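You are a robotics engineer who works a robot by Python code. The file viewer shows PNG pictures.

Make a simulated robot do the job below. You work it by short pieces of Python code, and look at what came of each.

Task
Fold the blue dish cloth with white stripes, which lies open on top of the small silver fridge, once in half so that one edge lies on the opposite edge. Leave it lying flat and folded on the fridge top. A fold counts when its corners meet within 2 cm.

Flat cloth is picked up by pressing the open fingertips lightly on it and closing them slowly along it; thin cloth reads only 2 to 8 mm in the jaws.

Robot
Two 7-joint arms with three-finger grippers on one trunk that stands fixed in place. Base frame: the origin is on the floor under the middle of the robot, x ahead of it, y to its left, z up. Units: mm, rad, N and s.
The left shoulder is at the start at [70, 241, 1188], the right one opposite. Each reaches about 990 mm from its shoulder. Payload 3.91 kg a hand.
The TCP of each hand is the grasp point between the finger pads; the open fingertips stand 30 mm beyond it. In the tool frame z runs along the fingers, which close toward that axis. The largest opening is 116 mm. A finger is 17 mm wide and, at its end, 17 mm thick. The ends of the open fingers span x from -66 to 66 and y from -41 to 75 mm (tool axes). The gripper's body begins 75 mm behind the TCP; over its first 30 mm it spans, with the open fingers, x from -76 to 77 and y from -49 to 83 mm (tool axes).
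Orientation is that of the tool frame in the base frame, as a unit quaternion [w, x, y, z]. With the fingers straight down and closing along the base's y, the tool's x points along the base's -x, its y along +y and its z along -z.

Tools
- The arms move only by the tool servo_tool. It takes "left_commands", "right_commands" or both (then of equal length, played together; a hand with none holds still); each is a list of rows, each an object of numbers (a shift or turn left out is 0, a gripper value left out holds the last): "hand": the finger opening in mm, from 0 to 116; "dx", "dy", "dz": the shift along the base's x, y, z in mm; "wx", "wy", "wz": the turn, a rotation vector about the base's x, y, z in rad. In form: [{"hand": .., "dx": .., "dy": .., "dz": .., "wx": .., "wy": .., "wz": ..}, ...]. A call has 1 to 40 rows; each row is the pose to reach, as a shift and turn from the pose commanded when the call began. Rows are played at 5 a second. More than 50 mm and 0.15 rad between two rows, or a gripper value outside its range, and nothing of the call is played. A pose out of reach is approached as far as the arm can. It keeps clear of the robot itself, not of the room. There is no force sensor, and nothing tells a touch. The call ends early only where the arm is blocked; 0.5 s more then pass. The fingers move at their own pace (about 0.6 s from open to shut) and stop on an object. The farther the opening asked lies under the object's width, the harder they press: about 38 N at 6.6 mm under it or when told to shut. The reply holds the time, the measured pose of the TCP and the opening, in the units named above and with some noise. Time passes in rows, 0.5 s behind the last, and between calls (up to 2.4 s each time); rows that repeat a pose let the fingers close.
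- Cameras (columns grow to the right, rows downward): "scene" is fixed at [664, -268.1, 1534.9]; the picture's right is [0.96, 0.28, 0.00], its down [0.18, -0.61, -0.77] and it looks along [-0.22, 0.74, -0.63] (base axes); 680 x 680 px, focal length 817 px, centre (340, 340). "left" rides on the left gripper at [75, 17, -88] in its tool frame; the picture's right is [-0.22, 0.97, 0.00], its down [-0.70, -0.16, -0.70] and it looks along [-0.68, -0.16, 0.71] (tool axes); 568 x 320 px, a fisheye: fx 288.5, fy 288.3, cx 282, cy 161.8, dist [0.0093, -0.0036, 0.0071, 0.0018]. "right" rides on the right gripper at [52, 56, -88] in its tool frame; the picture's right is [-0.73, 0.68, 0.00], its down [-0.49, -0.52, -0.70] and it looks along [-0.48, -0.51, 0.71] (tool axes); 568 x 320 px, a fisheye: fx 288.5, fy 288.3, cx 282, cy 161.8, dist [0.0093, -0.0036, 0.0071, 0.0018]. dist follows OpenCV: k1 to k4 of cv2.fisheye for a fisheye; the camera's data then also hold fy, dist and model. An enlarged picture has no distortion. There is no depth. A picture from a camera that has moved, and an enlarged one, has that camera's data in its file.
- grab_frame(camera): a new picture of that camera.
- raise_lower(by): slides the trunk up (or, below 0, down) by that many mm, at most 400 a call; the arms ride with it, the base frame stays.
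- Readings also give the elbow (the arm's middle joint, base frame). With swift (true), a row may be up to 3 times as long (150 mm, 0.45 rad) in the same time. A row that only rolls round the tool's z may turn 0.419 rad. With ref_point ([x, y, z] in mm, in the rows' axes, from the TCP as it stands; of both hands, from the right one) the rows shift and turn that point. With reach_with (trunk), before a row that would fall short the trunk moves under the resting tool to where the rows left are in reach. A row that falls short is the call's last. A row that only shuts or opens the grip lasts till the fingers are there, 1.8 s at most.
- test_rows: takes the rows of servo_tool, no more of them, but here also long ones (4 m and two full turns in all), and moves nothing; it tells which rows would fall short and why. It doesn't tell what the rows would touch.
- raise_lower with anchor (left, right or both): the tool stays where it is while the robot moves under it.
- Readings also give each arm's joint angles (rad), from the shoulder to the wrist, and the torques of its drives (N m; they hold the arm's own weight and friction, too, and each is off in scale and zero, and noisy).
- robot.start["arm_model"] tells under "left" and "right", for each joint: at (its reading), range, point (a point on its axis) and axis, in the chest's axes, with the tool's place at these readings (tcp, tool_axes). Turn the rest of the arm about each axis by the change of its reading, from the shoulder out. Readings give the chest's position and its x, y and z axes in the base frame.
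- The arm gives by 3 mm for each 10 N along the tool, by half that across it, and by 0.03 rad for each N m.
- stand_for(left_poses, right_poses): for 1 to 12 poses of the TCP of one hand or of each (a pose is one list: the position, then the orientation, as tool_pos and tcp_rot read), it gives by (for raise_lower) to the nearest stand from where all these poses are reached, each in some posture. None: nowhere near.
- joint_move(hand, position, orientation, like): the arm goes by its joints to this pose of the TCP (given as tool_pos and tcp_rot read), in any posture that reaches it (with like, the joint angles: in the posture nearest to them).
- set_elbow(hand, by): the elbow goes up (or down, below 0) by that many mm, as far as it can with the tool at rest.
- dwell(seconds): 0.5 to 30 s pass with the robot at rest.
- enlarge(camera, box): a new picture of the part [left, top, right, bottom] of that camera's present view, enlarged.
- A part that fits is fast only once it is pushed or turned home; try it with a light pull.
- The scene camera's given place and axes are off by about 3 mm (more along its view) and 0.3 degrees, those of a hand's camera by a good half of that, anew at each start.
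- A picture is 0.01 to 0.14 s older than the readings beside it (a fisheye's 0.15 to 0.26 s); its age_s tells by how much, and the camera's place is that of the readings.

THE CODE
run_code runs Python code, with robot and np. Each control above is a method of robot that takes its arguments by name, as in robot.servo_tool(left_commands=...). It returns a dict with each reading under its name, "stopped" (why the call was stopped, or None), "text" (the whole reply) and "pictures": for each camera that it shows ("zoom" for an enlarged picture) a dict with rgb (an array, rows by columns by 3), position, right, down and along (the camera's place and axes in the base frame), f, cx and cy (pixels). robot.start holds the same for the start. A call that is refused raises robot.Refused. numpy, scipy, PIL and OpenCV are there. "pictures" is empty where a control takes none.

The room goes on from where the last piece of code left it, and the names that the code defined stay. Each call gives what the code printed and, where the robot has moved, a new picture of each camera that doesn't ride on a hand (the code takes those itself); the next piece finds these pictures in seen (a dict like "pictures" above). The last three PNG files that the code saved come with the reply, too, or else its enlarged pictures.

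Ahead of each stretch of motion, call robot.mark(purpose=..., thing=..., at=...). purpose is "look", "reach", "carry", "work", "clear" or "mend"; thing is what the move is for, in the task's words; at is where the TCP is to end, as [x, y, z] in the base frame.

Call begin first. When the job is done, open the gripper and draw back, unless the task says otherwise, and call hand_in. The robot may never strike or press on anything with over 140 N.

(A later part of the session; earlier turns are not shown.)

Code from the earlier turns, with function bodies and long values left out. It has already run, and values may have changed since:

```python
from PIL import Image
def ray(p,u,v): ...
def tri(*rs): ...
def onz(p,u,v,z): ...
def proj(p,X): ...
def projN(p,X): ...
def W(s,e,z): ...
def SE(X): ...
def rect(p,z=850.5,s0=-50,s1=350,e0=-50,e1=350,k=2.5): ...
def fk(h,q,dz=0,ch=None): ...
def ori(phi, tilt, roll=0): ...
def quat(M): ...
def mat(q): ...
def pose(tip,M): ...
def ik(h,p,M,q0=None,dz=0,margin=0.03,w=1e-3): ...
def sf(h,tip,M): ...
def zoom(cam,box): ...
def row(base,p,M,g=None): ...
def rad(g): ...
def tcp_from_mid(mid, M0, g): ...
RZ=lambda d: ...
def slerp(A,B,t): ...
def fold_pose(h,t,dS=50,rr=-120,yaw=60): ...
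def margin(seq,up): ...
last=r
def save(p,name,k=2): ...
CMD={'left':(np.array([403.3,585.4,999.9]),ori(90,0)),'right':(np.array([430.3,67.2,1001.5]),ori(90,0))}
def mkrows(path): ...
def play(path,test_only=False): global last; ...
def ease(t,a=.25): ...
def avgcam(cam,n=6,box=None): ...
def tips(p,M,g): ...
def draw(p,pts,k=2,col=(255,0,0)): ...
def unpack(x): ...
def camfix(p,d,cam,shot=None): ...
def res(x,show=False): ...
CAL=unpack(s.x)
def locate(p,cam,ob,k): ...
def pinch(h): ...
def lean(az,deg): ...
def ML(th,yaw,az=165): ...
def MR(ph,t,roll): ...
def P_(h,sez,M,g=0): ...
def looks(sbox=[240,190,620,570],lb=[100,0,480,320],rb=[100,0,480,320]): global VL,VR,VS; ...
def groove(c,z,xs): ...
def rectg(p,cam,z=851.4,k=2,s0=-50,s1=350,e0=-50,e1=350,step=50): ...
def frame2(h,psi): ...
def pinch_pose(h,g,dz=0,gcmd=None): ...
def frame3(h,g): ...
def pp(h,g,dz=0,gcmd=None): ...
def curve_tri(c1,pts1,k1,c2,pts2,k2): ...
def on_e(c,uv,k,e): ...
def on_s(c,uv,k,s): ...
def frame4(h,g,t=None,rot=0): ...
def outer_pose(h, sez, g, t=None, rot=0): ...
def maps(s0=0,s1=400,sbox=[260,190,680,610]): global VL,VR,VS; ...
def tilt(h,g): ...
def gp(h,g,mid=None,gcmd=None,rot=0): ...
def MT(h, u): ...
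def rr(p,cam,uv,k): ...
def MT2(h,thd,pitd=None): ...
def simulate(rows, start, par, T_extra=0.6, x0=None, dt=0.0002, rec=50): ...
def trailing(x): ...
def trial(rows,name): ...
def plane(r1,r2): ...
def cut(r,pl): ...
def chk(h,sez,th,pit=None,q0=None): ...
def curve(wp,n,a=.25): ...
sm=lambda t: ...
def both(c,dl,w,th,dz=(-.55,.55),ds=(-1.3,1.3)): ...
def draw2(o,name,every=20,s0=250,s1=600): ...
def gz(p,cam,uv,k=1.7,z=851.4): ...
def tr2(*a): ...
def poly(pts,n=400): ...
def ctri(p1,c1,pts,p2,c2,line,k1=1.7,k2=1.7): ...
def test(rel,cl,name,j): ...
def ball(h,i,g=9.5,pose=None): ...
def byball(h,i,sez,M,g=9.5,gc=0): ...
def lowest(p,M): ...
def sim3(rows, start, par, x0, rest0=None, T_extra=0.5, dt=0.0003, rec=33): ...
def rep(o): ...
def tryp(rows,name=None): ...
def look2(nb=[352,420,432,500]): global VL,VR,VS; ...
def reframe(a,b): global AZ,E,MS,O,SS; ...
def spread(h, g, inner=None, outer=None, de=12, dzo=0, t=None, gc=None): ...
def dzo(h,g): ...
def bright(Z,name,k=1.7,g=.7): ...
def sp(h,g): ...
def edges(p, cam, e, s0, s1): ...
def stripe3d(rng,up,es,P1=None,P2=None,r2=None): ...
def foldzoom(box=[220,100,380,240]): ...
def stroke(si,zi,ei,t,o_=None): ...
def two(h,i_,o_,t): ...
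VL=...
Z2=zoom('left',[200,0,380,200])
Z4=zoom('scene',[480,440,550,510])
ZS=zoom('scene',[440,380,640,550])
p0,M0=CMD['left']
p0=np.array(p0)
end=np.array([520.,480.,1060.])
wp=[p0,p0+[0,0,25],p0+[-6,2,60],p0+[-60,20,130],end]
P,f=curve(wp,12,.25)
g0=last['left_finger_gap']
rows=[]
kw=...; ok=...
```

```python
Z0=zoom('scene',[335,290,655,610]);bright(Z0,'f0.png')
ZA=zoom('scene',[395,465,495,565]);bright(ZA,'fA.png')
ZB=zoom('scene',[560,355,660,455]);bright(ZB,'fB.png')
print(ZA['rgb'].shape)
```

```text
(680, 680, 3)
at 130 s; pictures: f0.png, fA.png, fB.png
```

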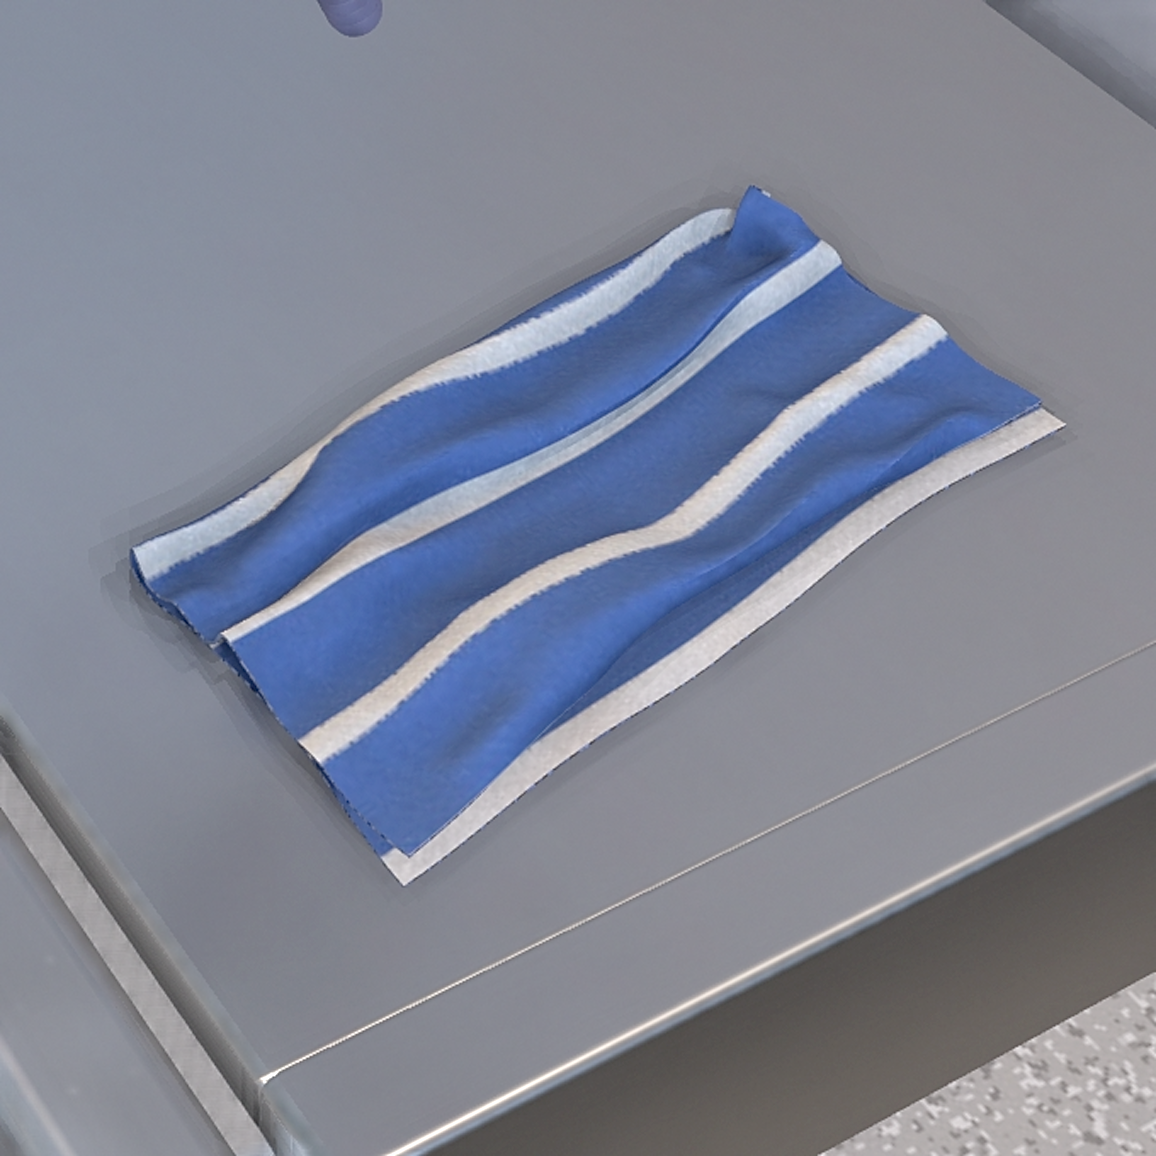

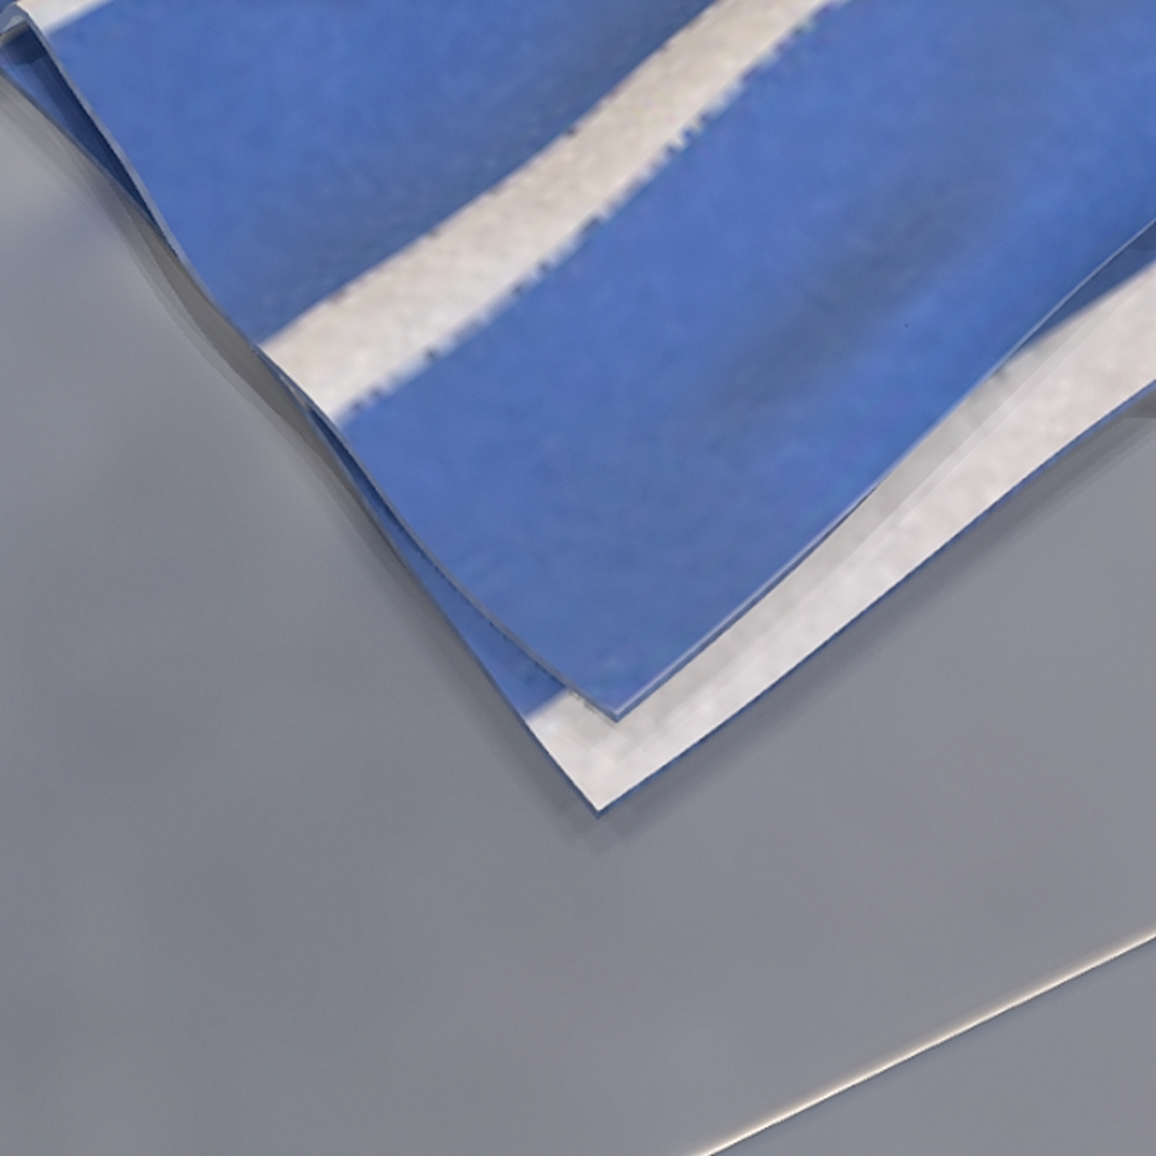

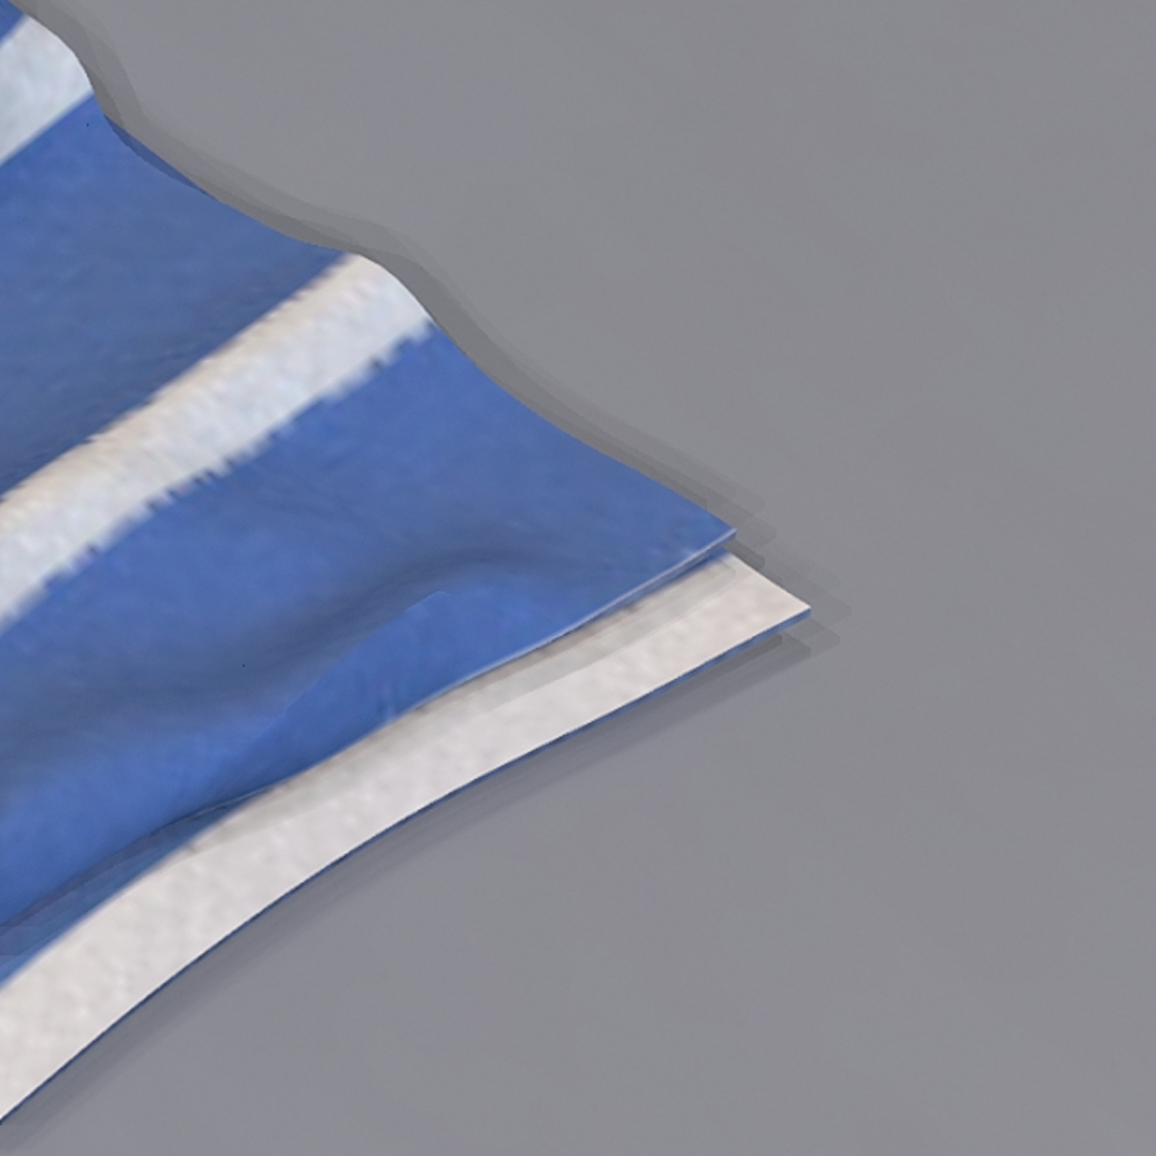

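```python
for nm,Z,a,b in (('near',ZA,(598,812),(618,716)),('far',ZB,(809,609),(735,532))):
    for zt in (853,855,858):
        A=gz(Z,'scene',a,1.7,851.6);B=gz(Z,'scene',b,1.7,zt)
        print(nm,zt,A,B,np.linalg.norm(A-B).round(1))
PL=robot.grab_frame(camera='left')['pictures']['left'];PR=robot.grab_frame(camera='right')['pictures']['right']
bright(PL,'hl.png',2.0);bright(PR,'hr.png',2.0)
```

```text
near 853 [304.9  -2.2 851.6] [299.3   5.8 853. ] 9.9
near 855 [304.9  -2.2 851.6] [300.3   4.5 855. ] 8.8
near 858 [304.9  -2.2 851.6] [301.8   2.7 858. ] 8.6
far 853 [313.  300.2 851.6] [301.8 302.5 853. ] 11.5
far 855 [313.  300.2 851.6] [302.8 300.4 855. ] 10.8
far 858 [313.  300.2 851.6] [304.3 297.2 858. ] 11.2
at 130 s; pictures: hl.png, hr.png
```

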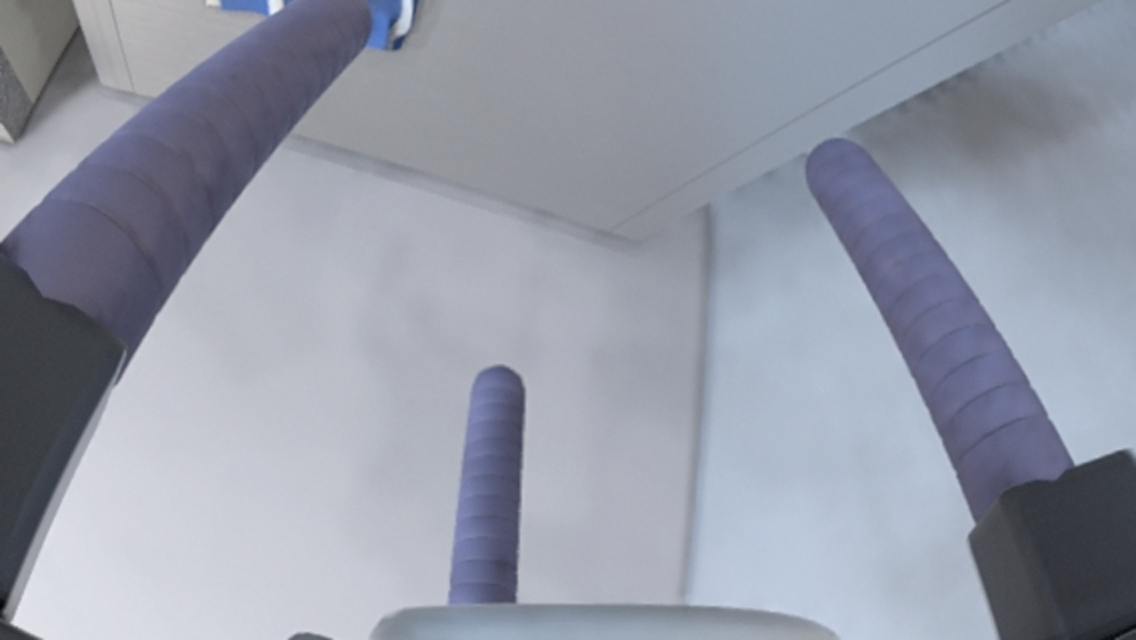

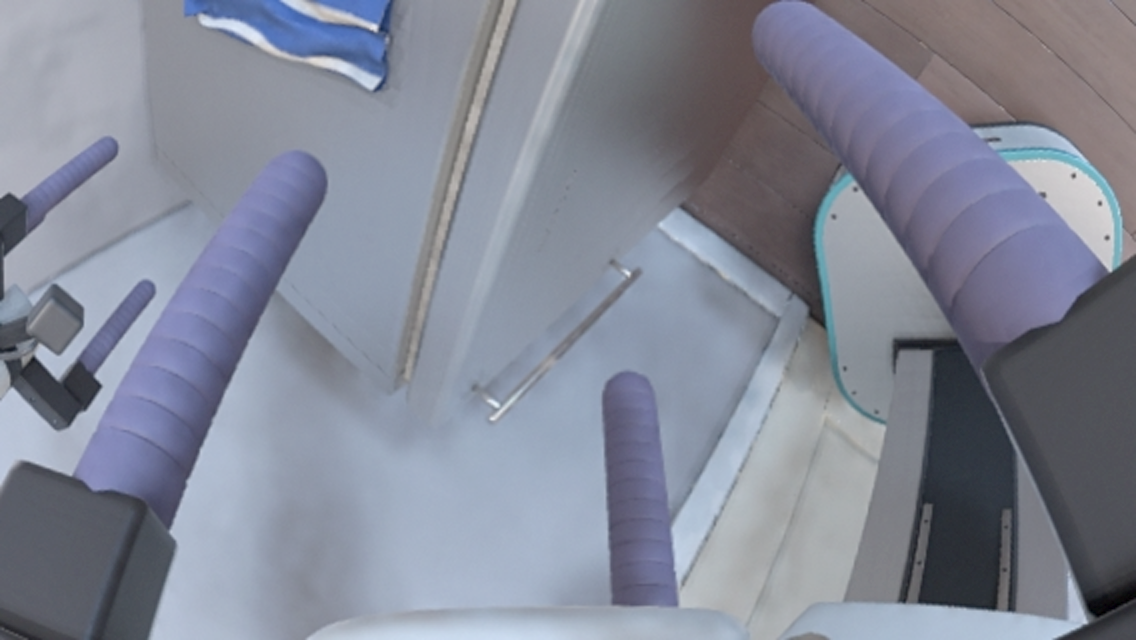

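```python
VS=zoom('scene',[490,305,590,405]);bright(VS,'vs.png')
VL=zoom('left',[150,0,250,56]);bright(VL,'vl.png')
VR=zoom('right',[80,0,210,73]);bright(VR,'vr.png')
print(VL['rgb'].shape,VR['rgb'].shape)
```

```text
(568, 568, 3) (568, 568, 3)
at 130 s; pictures: vs.png, vl.png, vr.png
```

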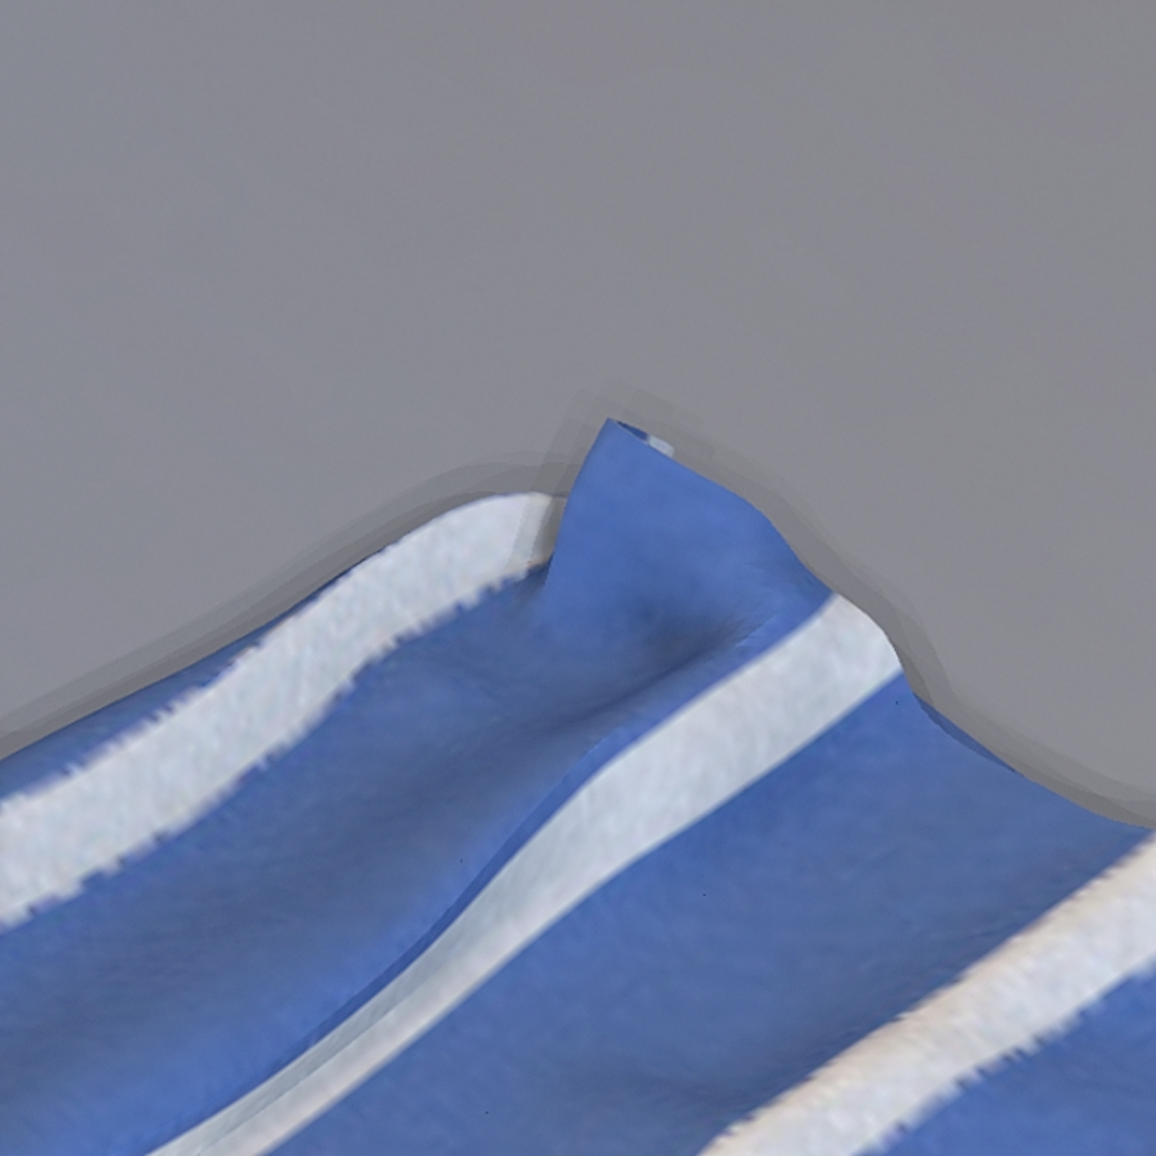

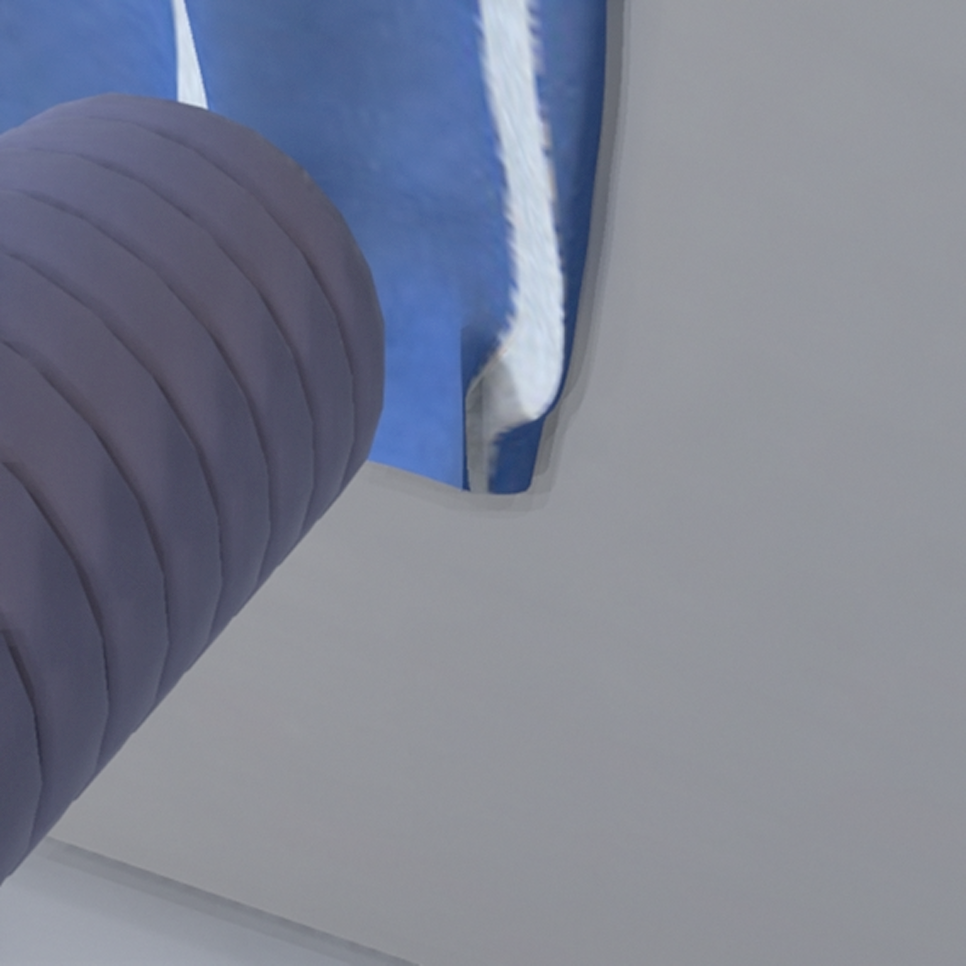

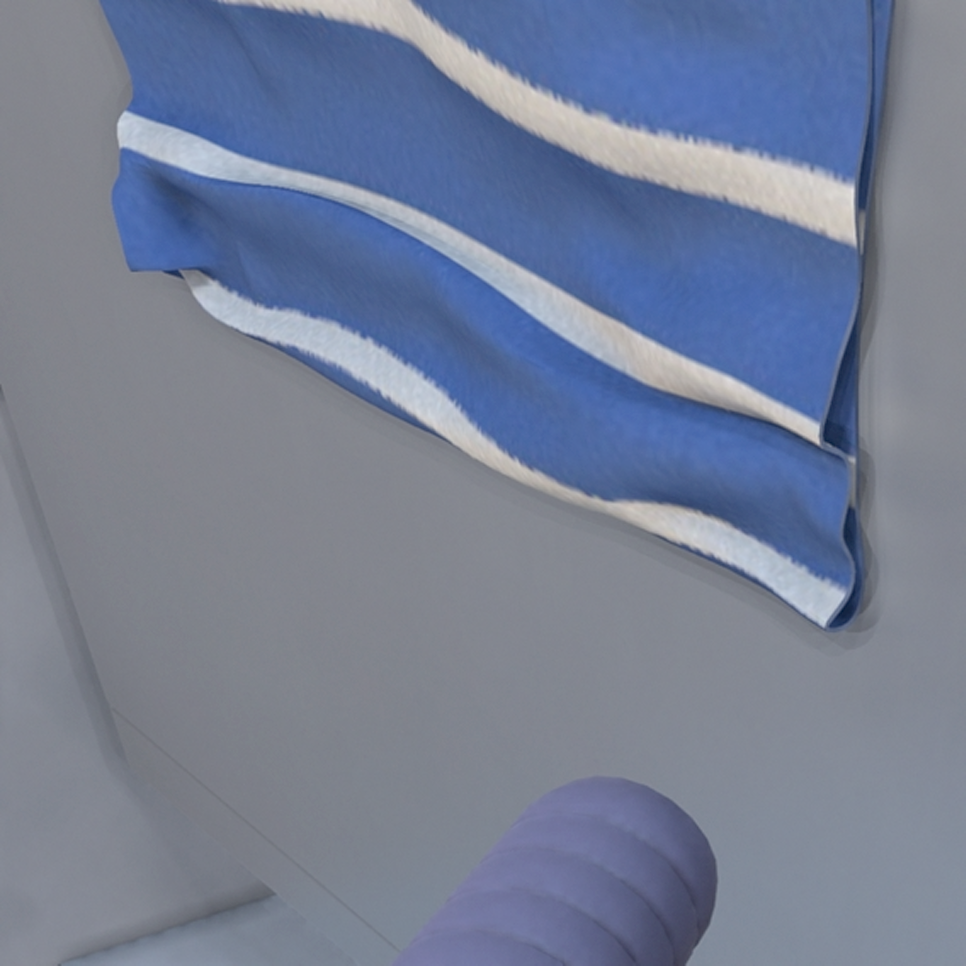

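```python
print('tip',tr2(('s',(610,419)),('l',(463,490))),tr2(('s',(610,419)),('r',(130,270))),tr2(('s',(610,419)),('l',(463,490)),('r',(130,270))))
print('stripe end',tr2(('s',(836,593)),('r',(120,148))),tr2(('s',(901,668)),('r',(127,111))))
```

```text
tip (array([180.5, 293.7, 873.2]), [0.7, 0.7]) (array([181.3, 293.2, 874.3]), [0.4, 0.4]) (array([180.9, 293.6, 873.5]), [0.6, 1.0, 0.7])
stripe end (array([209.4, 300.2, 863.3]), [0.8, 0.8]) (array([218. , 302.1, 857.3]), [0.7, 0.7])
at 130 s; pictures: none, as the robot has not moved
```

```python
VS2=zoom('scene',[350,300,640,590])
VR2=zoom('right',[85,0,205,60]);bright(VR2,'vr2.png')
es=np.arange(5,300,15)
for nm,rng in (('fold stripe',(120,185)),('second',(180,235)),('third',(230,285))):
    for up in (True,False):
        try:
            print(nm,up,stripe3d(rng,up,es,(VS2,'scene'),(VR2,'right'),(rng[0]-25,rng[1]+15)))
        except Exception as ex: print(nm,up,'err',ex)
```

```text
fold stripe True [[173.0, 15.0, 859.0], [180.0, 32.0, 878.0], [175.0, 52.0, 870.0], [191.0, 164.0, 892.0], [185.0, 188.0, 880.0], [181.0, 210.0, 872.0], [177.0, 229.0, 868.0]]
fold stripe False [[167.0, 16.0, 858.0], [183.0, 9.0, 869.0], [185.0, 22.0, 871.0], [178.0, 33.0, 876.0], [186.0, 38.0, 870.0], [173.0, 54.0, 867.0], [184.0, 55.0, 865.0], [182.0, 69.0, 866.0], [180.0, 80.0, 871.0], [184.0, 86.0, 882.0], [188.0, 96.0, 889.0], [167.0, 154.0, 852.0], [174.0, 167.0, 855.0], [176.0, 165.0, 875.0], [199.0, 155.0, 886.0], [180.0, 174.0, 880.0], [191.0, 183.0, 871.0], [190.0, 176.0, 894.0], [191.0, 198.0, 870.0], [189.0, 192.0, 892.0], [186.0, 222.0, 860.0], [182.0, 218.0, 879.0], [185.0, 235.0, 861.0], [182.0, 251.0, 860.0], [192.0, 250.0, 876.0], [186.0, 275.0, 866.0]]
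second True [[211.0, 12.0, 863.0], [213.0, 24.0, 869.0], [210.0, 42.0, 863.0], [208.0, 56.0, 864.0], [208.0, 70.0, 866.0], [209.0, 85.0, 865.0], [212.0, 97.0, 869.0], [220.0, 104.0, 878.0], [220.0, 122.0, 873.0], [220.0, 141.0, 869.0], [221.0, 157.0, 867.0], [221.0, 172.0, 866.0], [220.0, 189.0, 864.0], [220.0, 204.0, 863.0], [217.0, 220.0, 862.0], [216.0, 233.0, 864.0], [214.0, 245.0, 866.0], [214.0, 257.0, 869.0], [214.0, 270.0, 870.0]]
second False [[211.0, 13.0, 862.0], [219.0, 22.0, 870.0], [220.0, 38.0, 869.0], [220.0, 52.0, 870.0], [222.0, 66.0, 870.0], [220.0, 85.0, 865.0], [220.0, 102.0, 862.0], [222.0, 117.0, 861.0], [223.0, 132.0, 861.0], [224.0, 148.0, 860.0], [224.0, 164.0, 859.0], [223.0, 180.0, 857.0], [224.0, 194.0, 858.0], [222.0, 211.0, 856.0], [221.0, 225.0, 857.0], [220.0, 238.0, 859.0], [221.0, 250.0, 862.0], [221.0, 265.0, 862.0], [220.0, 281.0, 860.0]]
third True [[251.0, 15.0, 860.0], [251.0, 31.0, 858.0], [251.0, 45.0, 859.0], [250.0, 59.0, 860.0], [250.0, 72.0, 863.0], [251.0, 84.0, 865.0], [252.0, 98.0, 867.0], [256.0, 109.0, 871.0], [264.0, 118.0, 879.0], [261.0, 144.0, 865.0], [260.0, 163.0, 860.0], [259.0, 177.0, 861.0]]
third False [[269.0, 6.0, 850.0], [263.0, 15.0, 860.0], [262.0, 29.0, 860.0], [262.0, 44.0, 861.0], [261.0, 56.0, 864.0], [260.0, 69.0, 866.0], [261.0, 82.0, 868.0], [263.0, 96.0, 870.0], [265.0, 111.0, 869.0]]
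at 130 s; pictures: vr2.png
```

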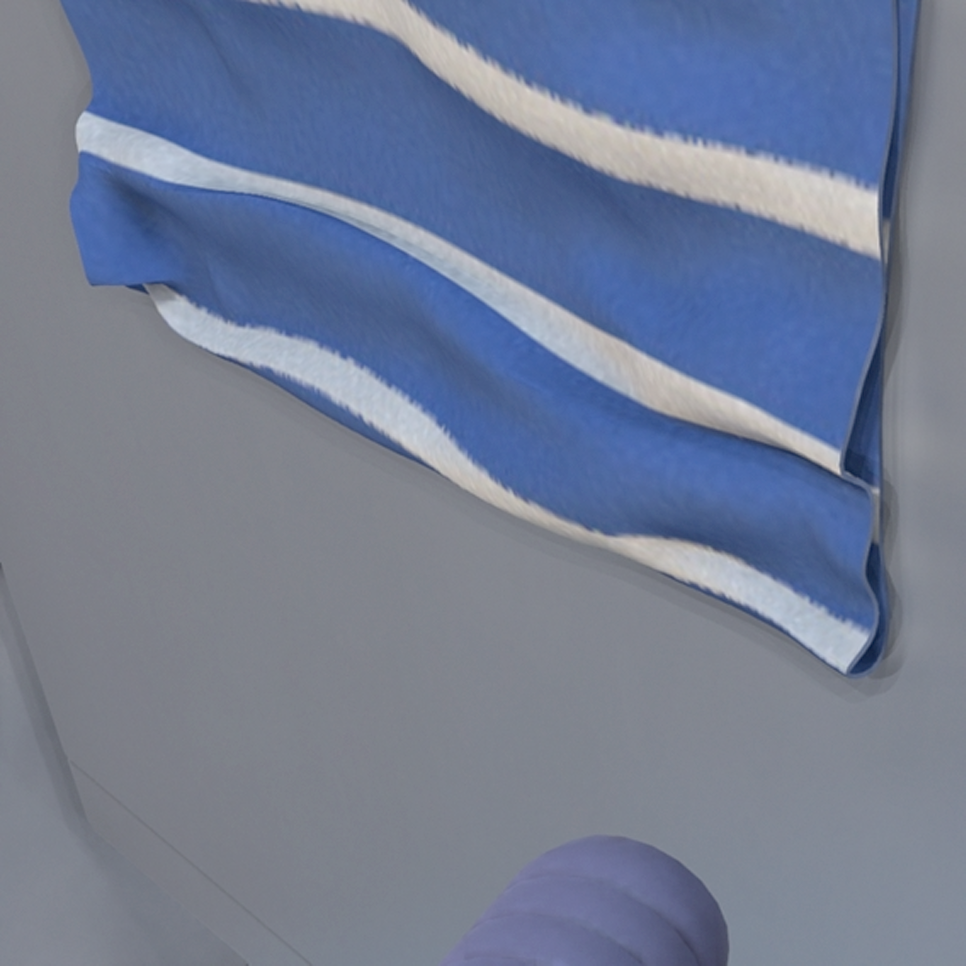

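```python
S1=robot.grab_frame(camera='scene')['pictures']['scene']
S0=robot.start['pictures']['scene']
Image.fromarray(np.hstack([S0['rgb'],S1['rgb']])).save('cmp.png')
ZM=zoom('scene',[470,400,590,520]);bright(ZM,'mid.png')
Image.fromarray(rectg(VS2,'scene',z=853,k=3,s0=100,s1=360,e0=-30,e1=340)).save('rect.png')
```

```text
at 130 s; pictures: cmp.png, mid.png, rect.png
```

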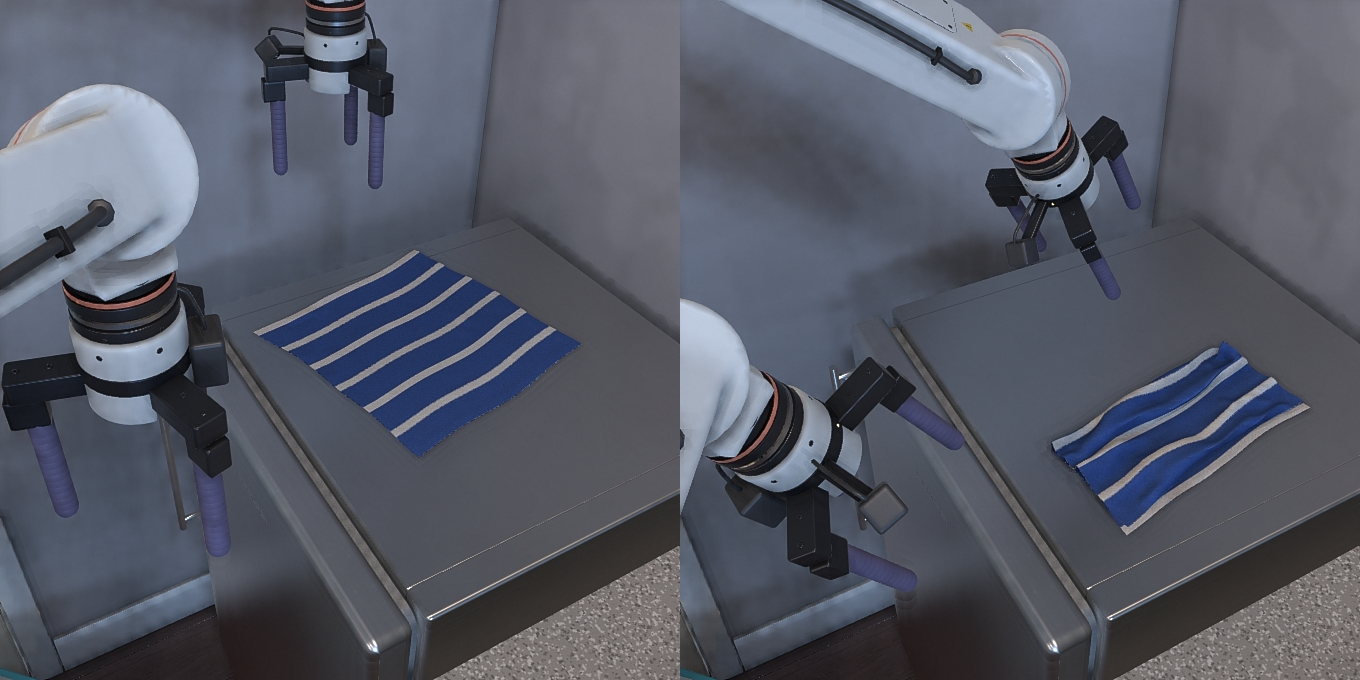

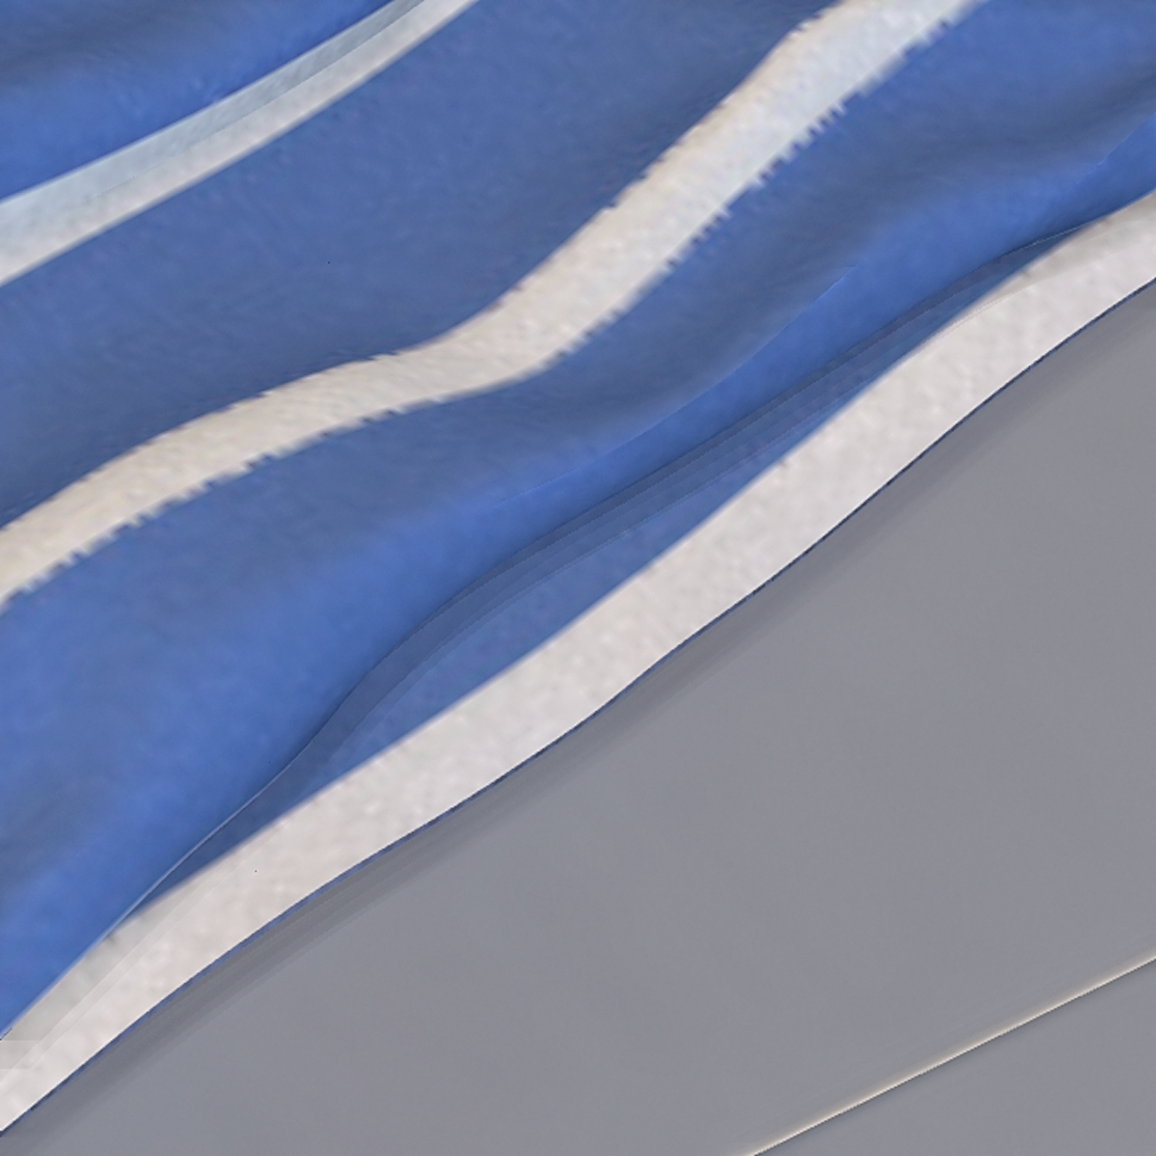

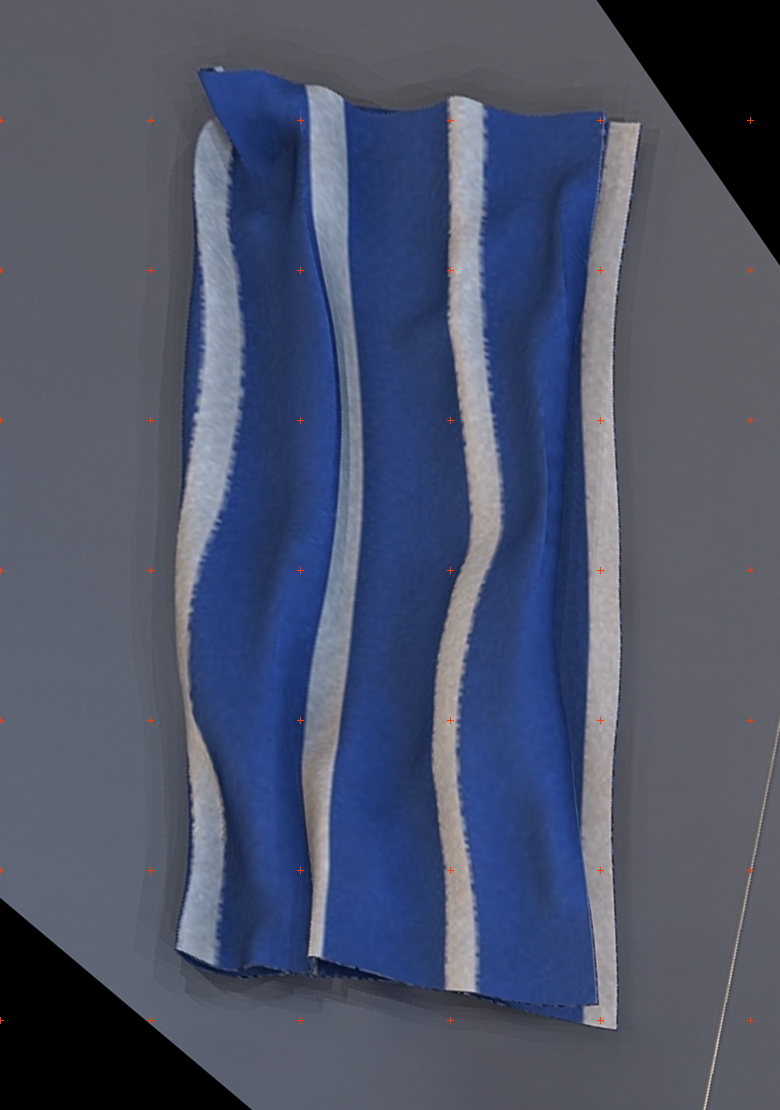

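Request:
hand_in()

```text
Handed in.
```

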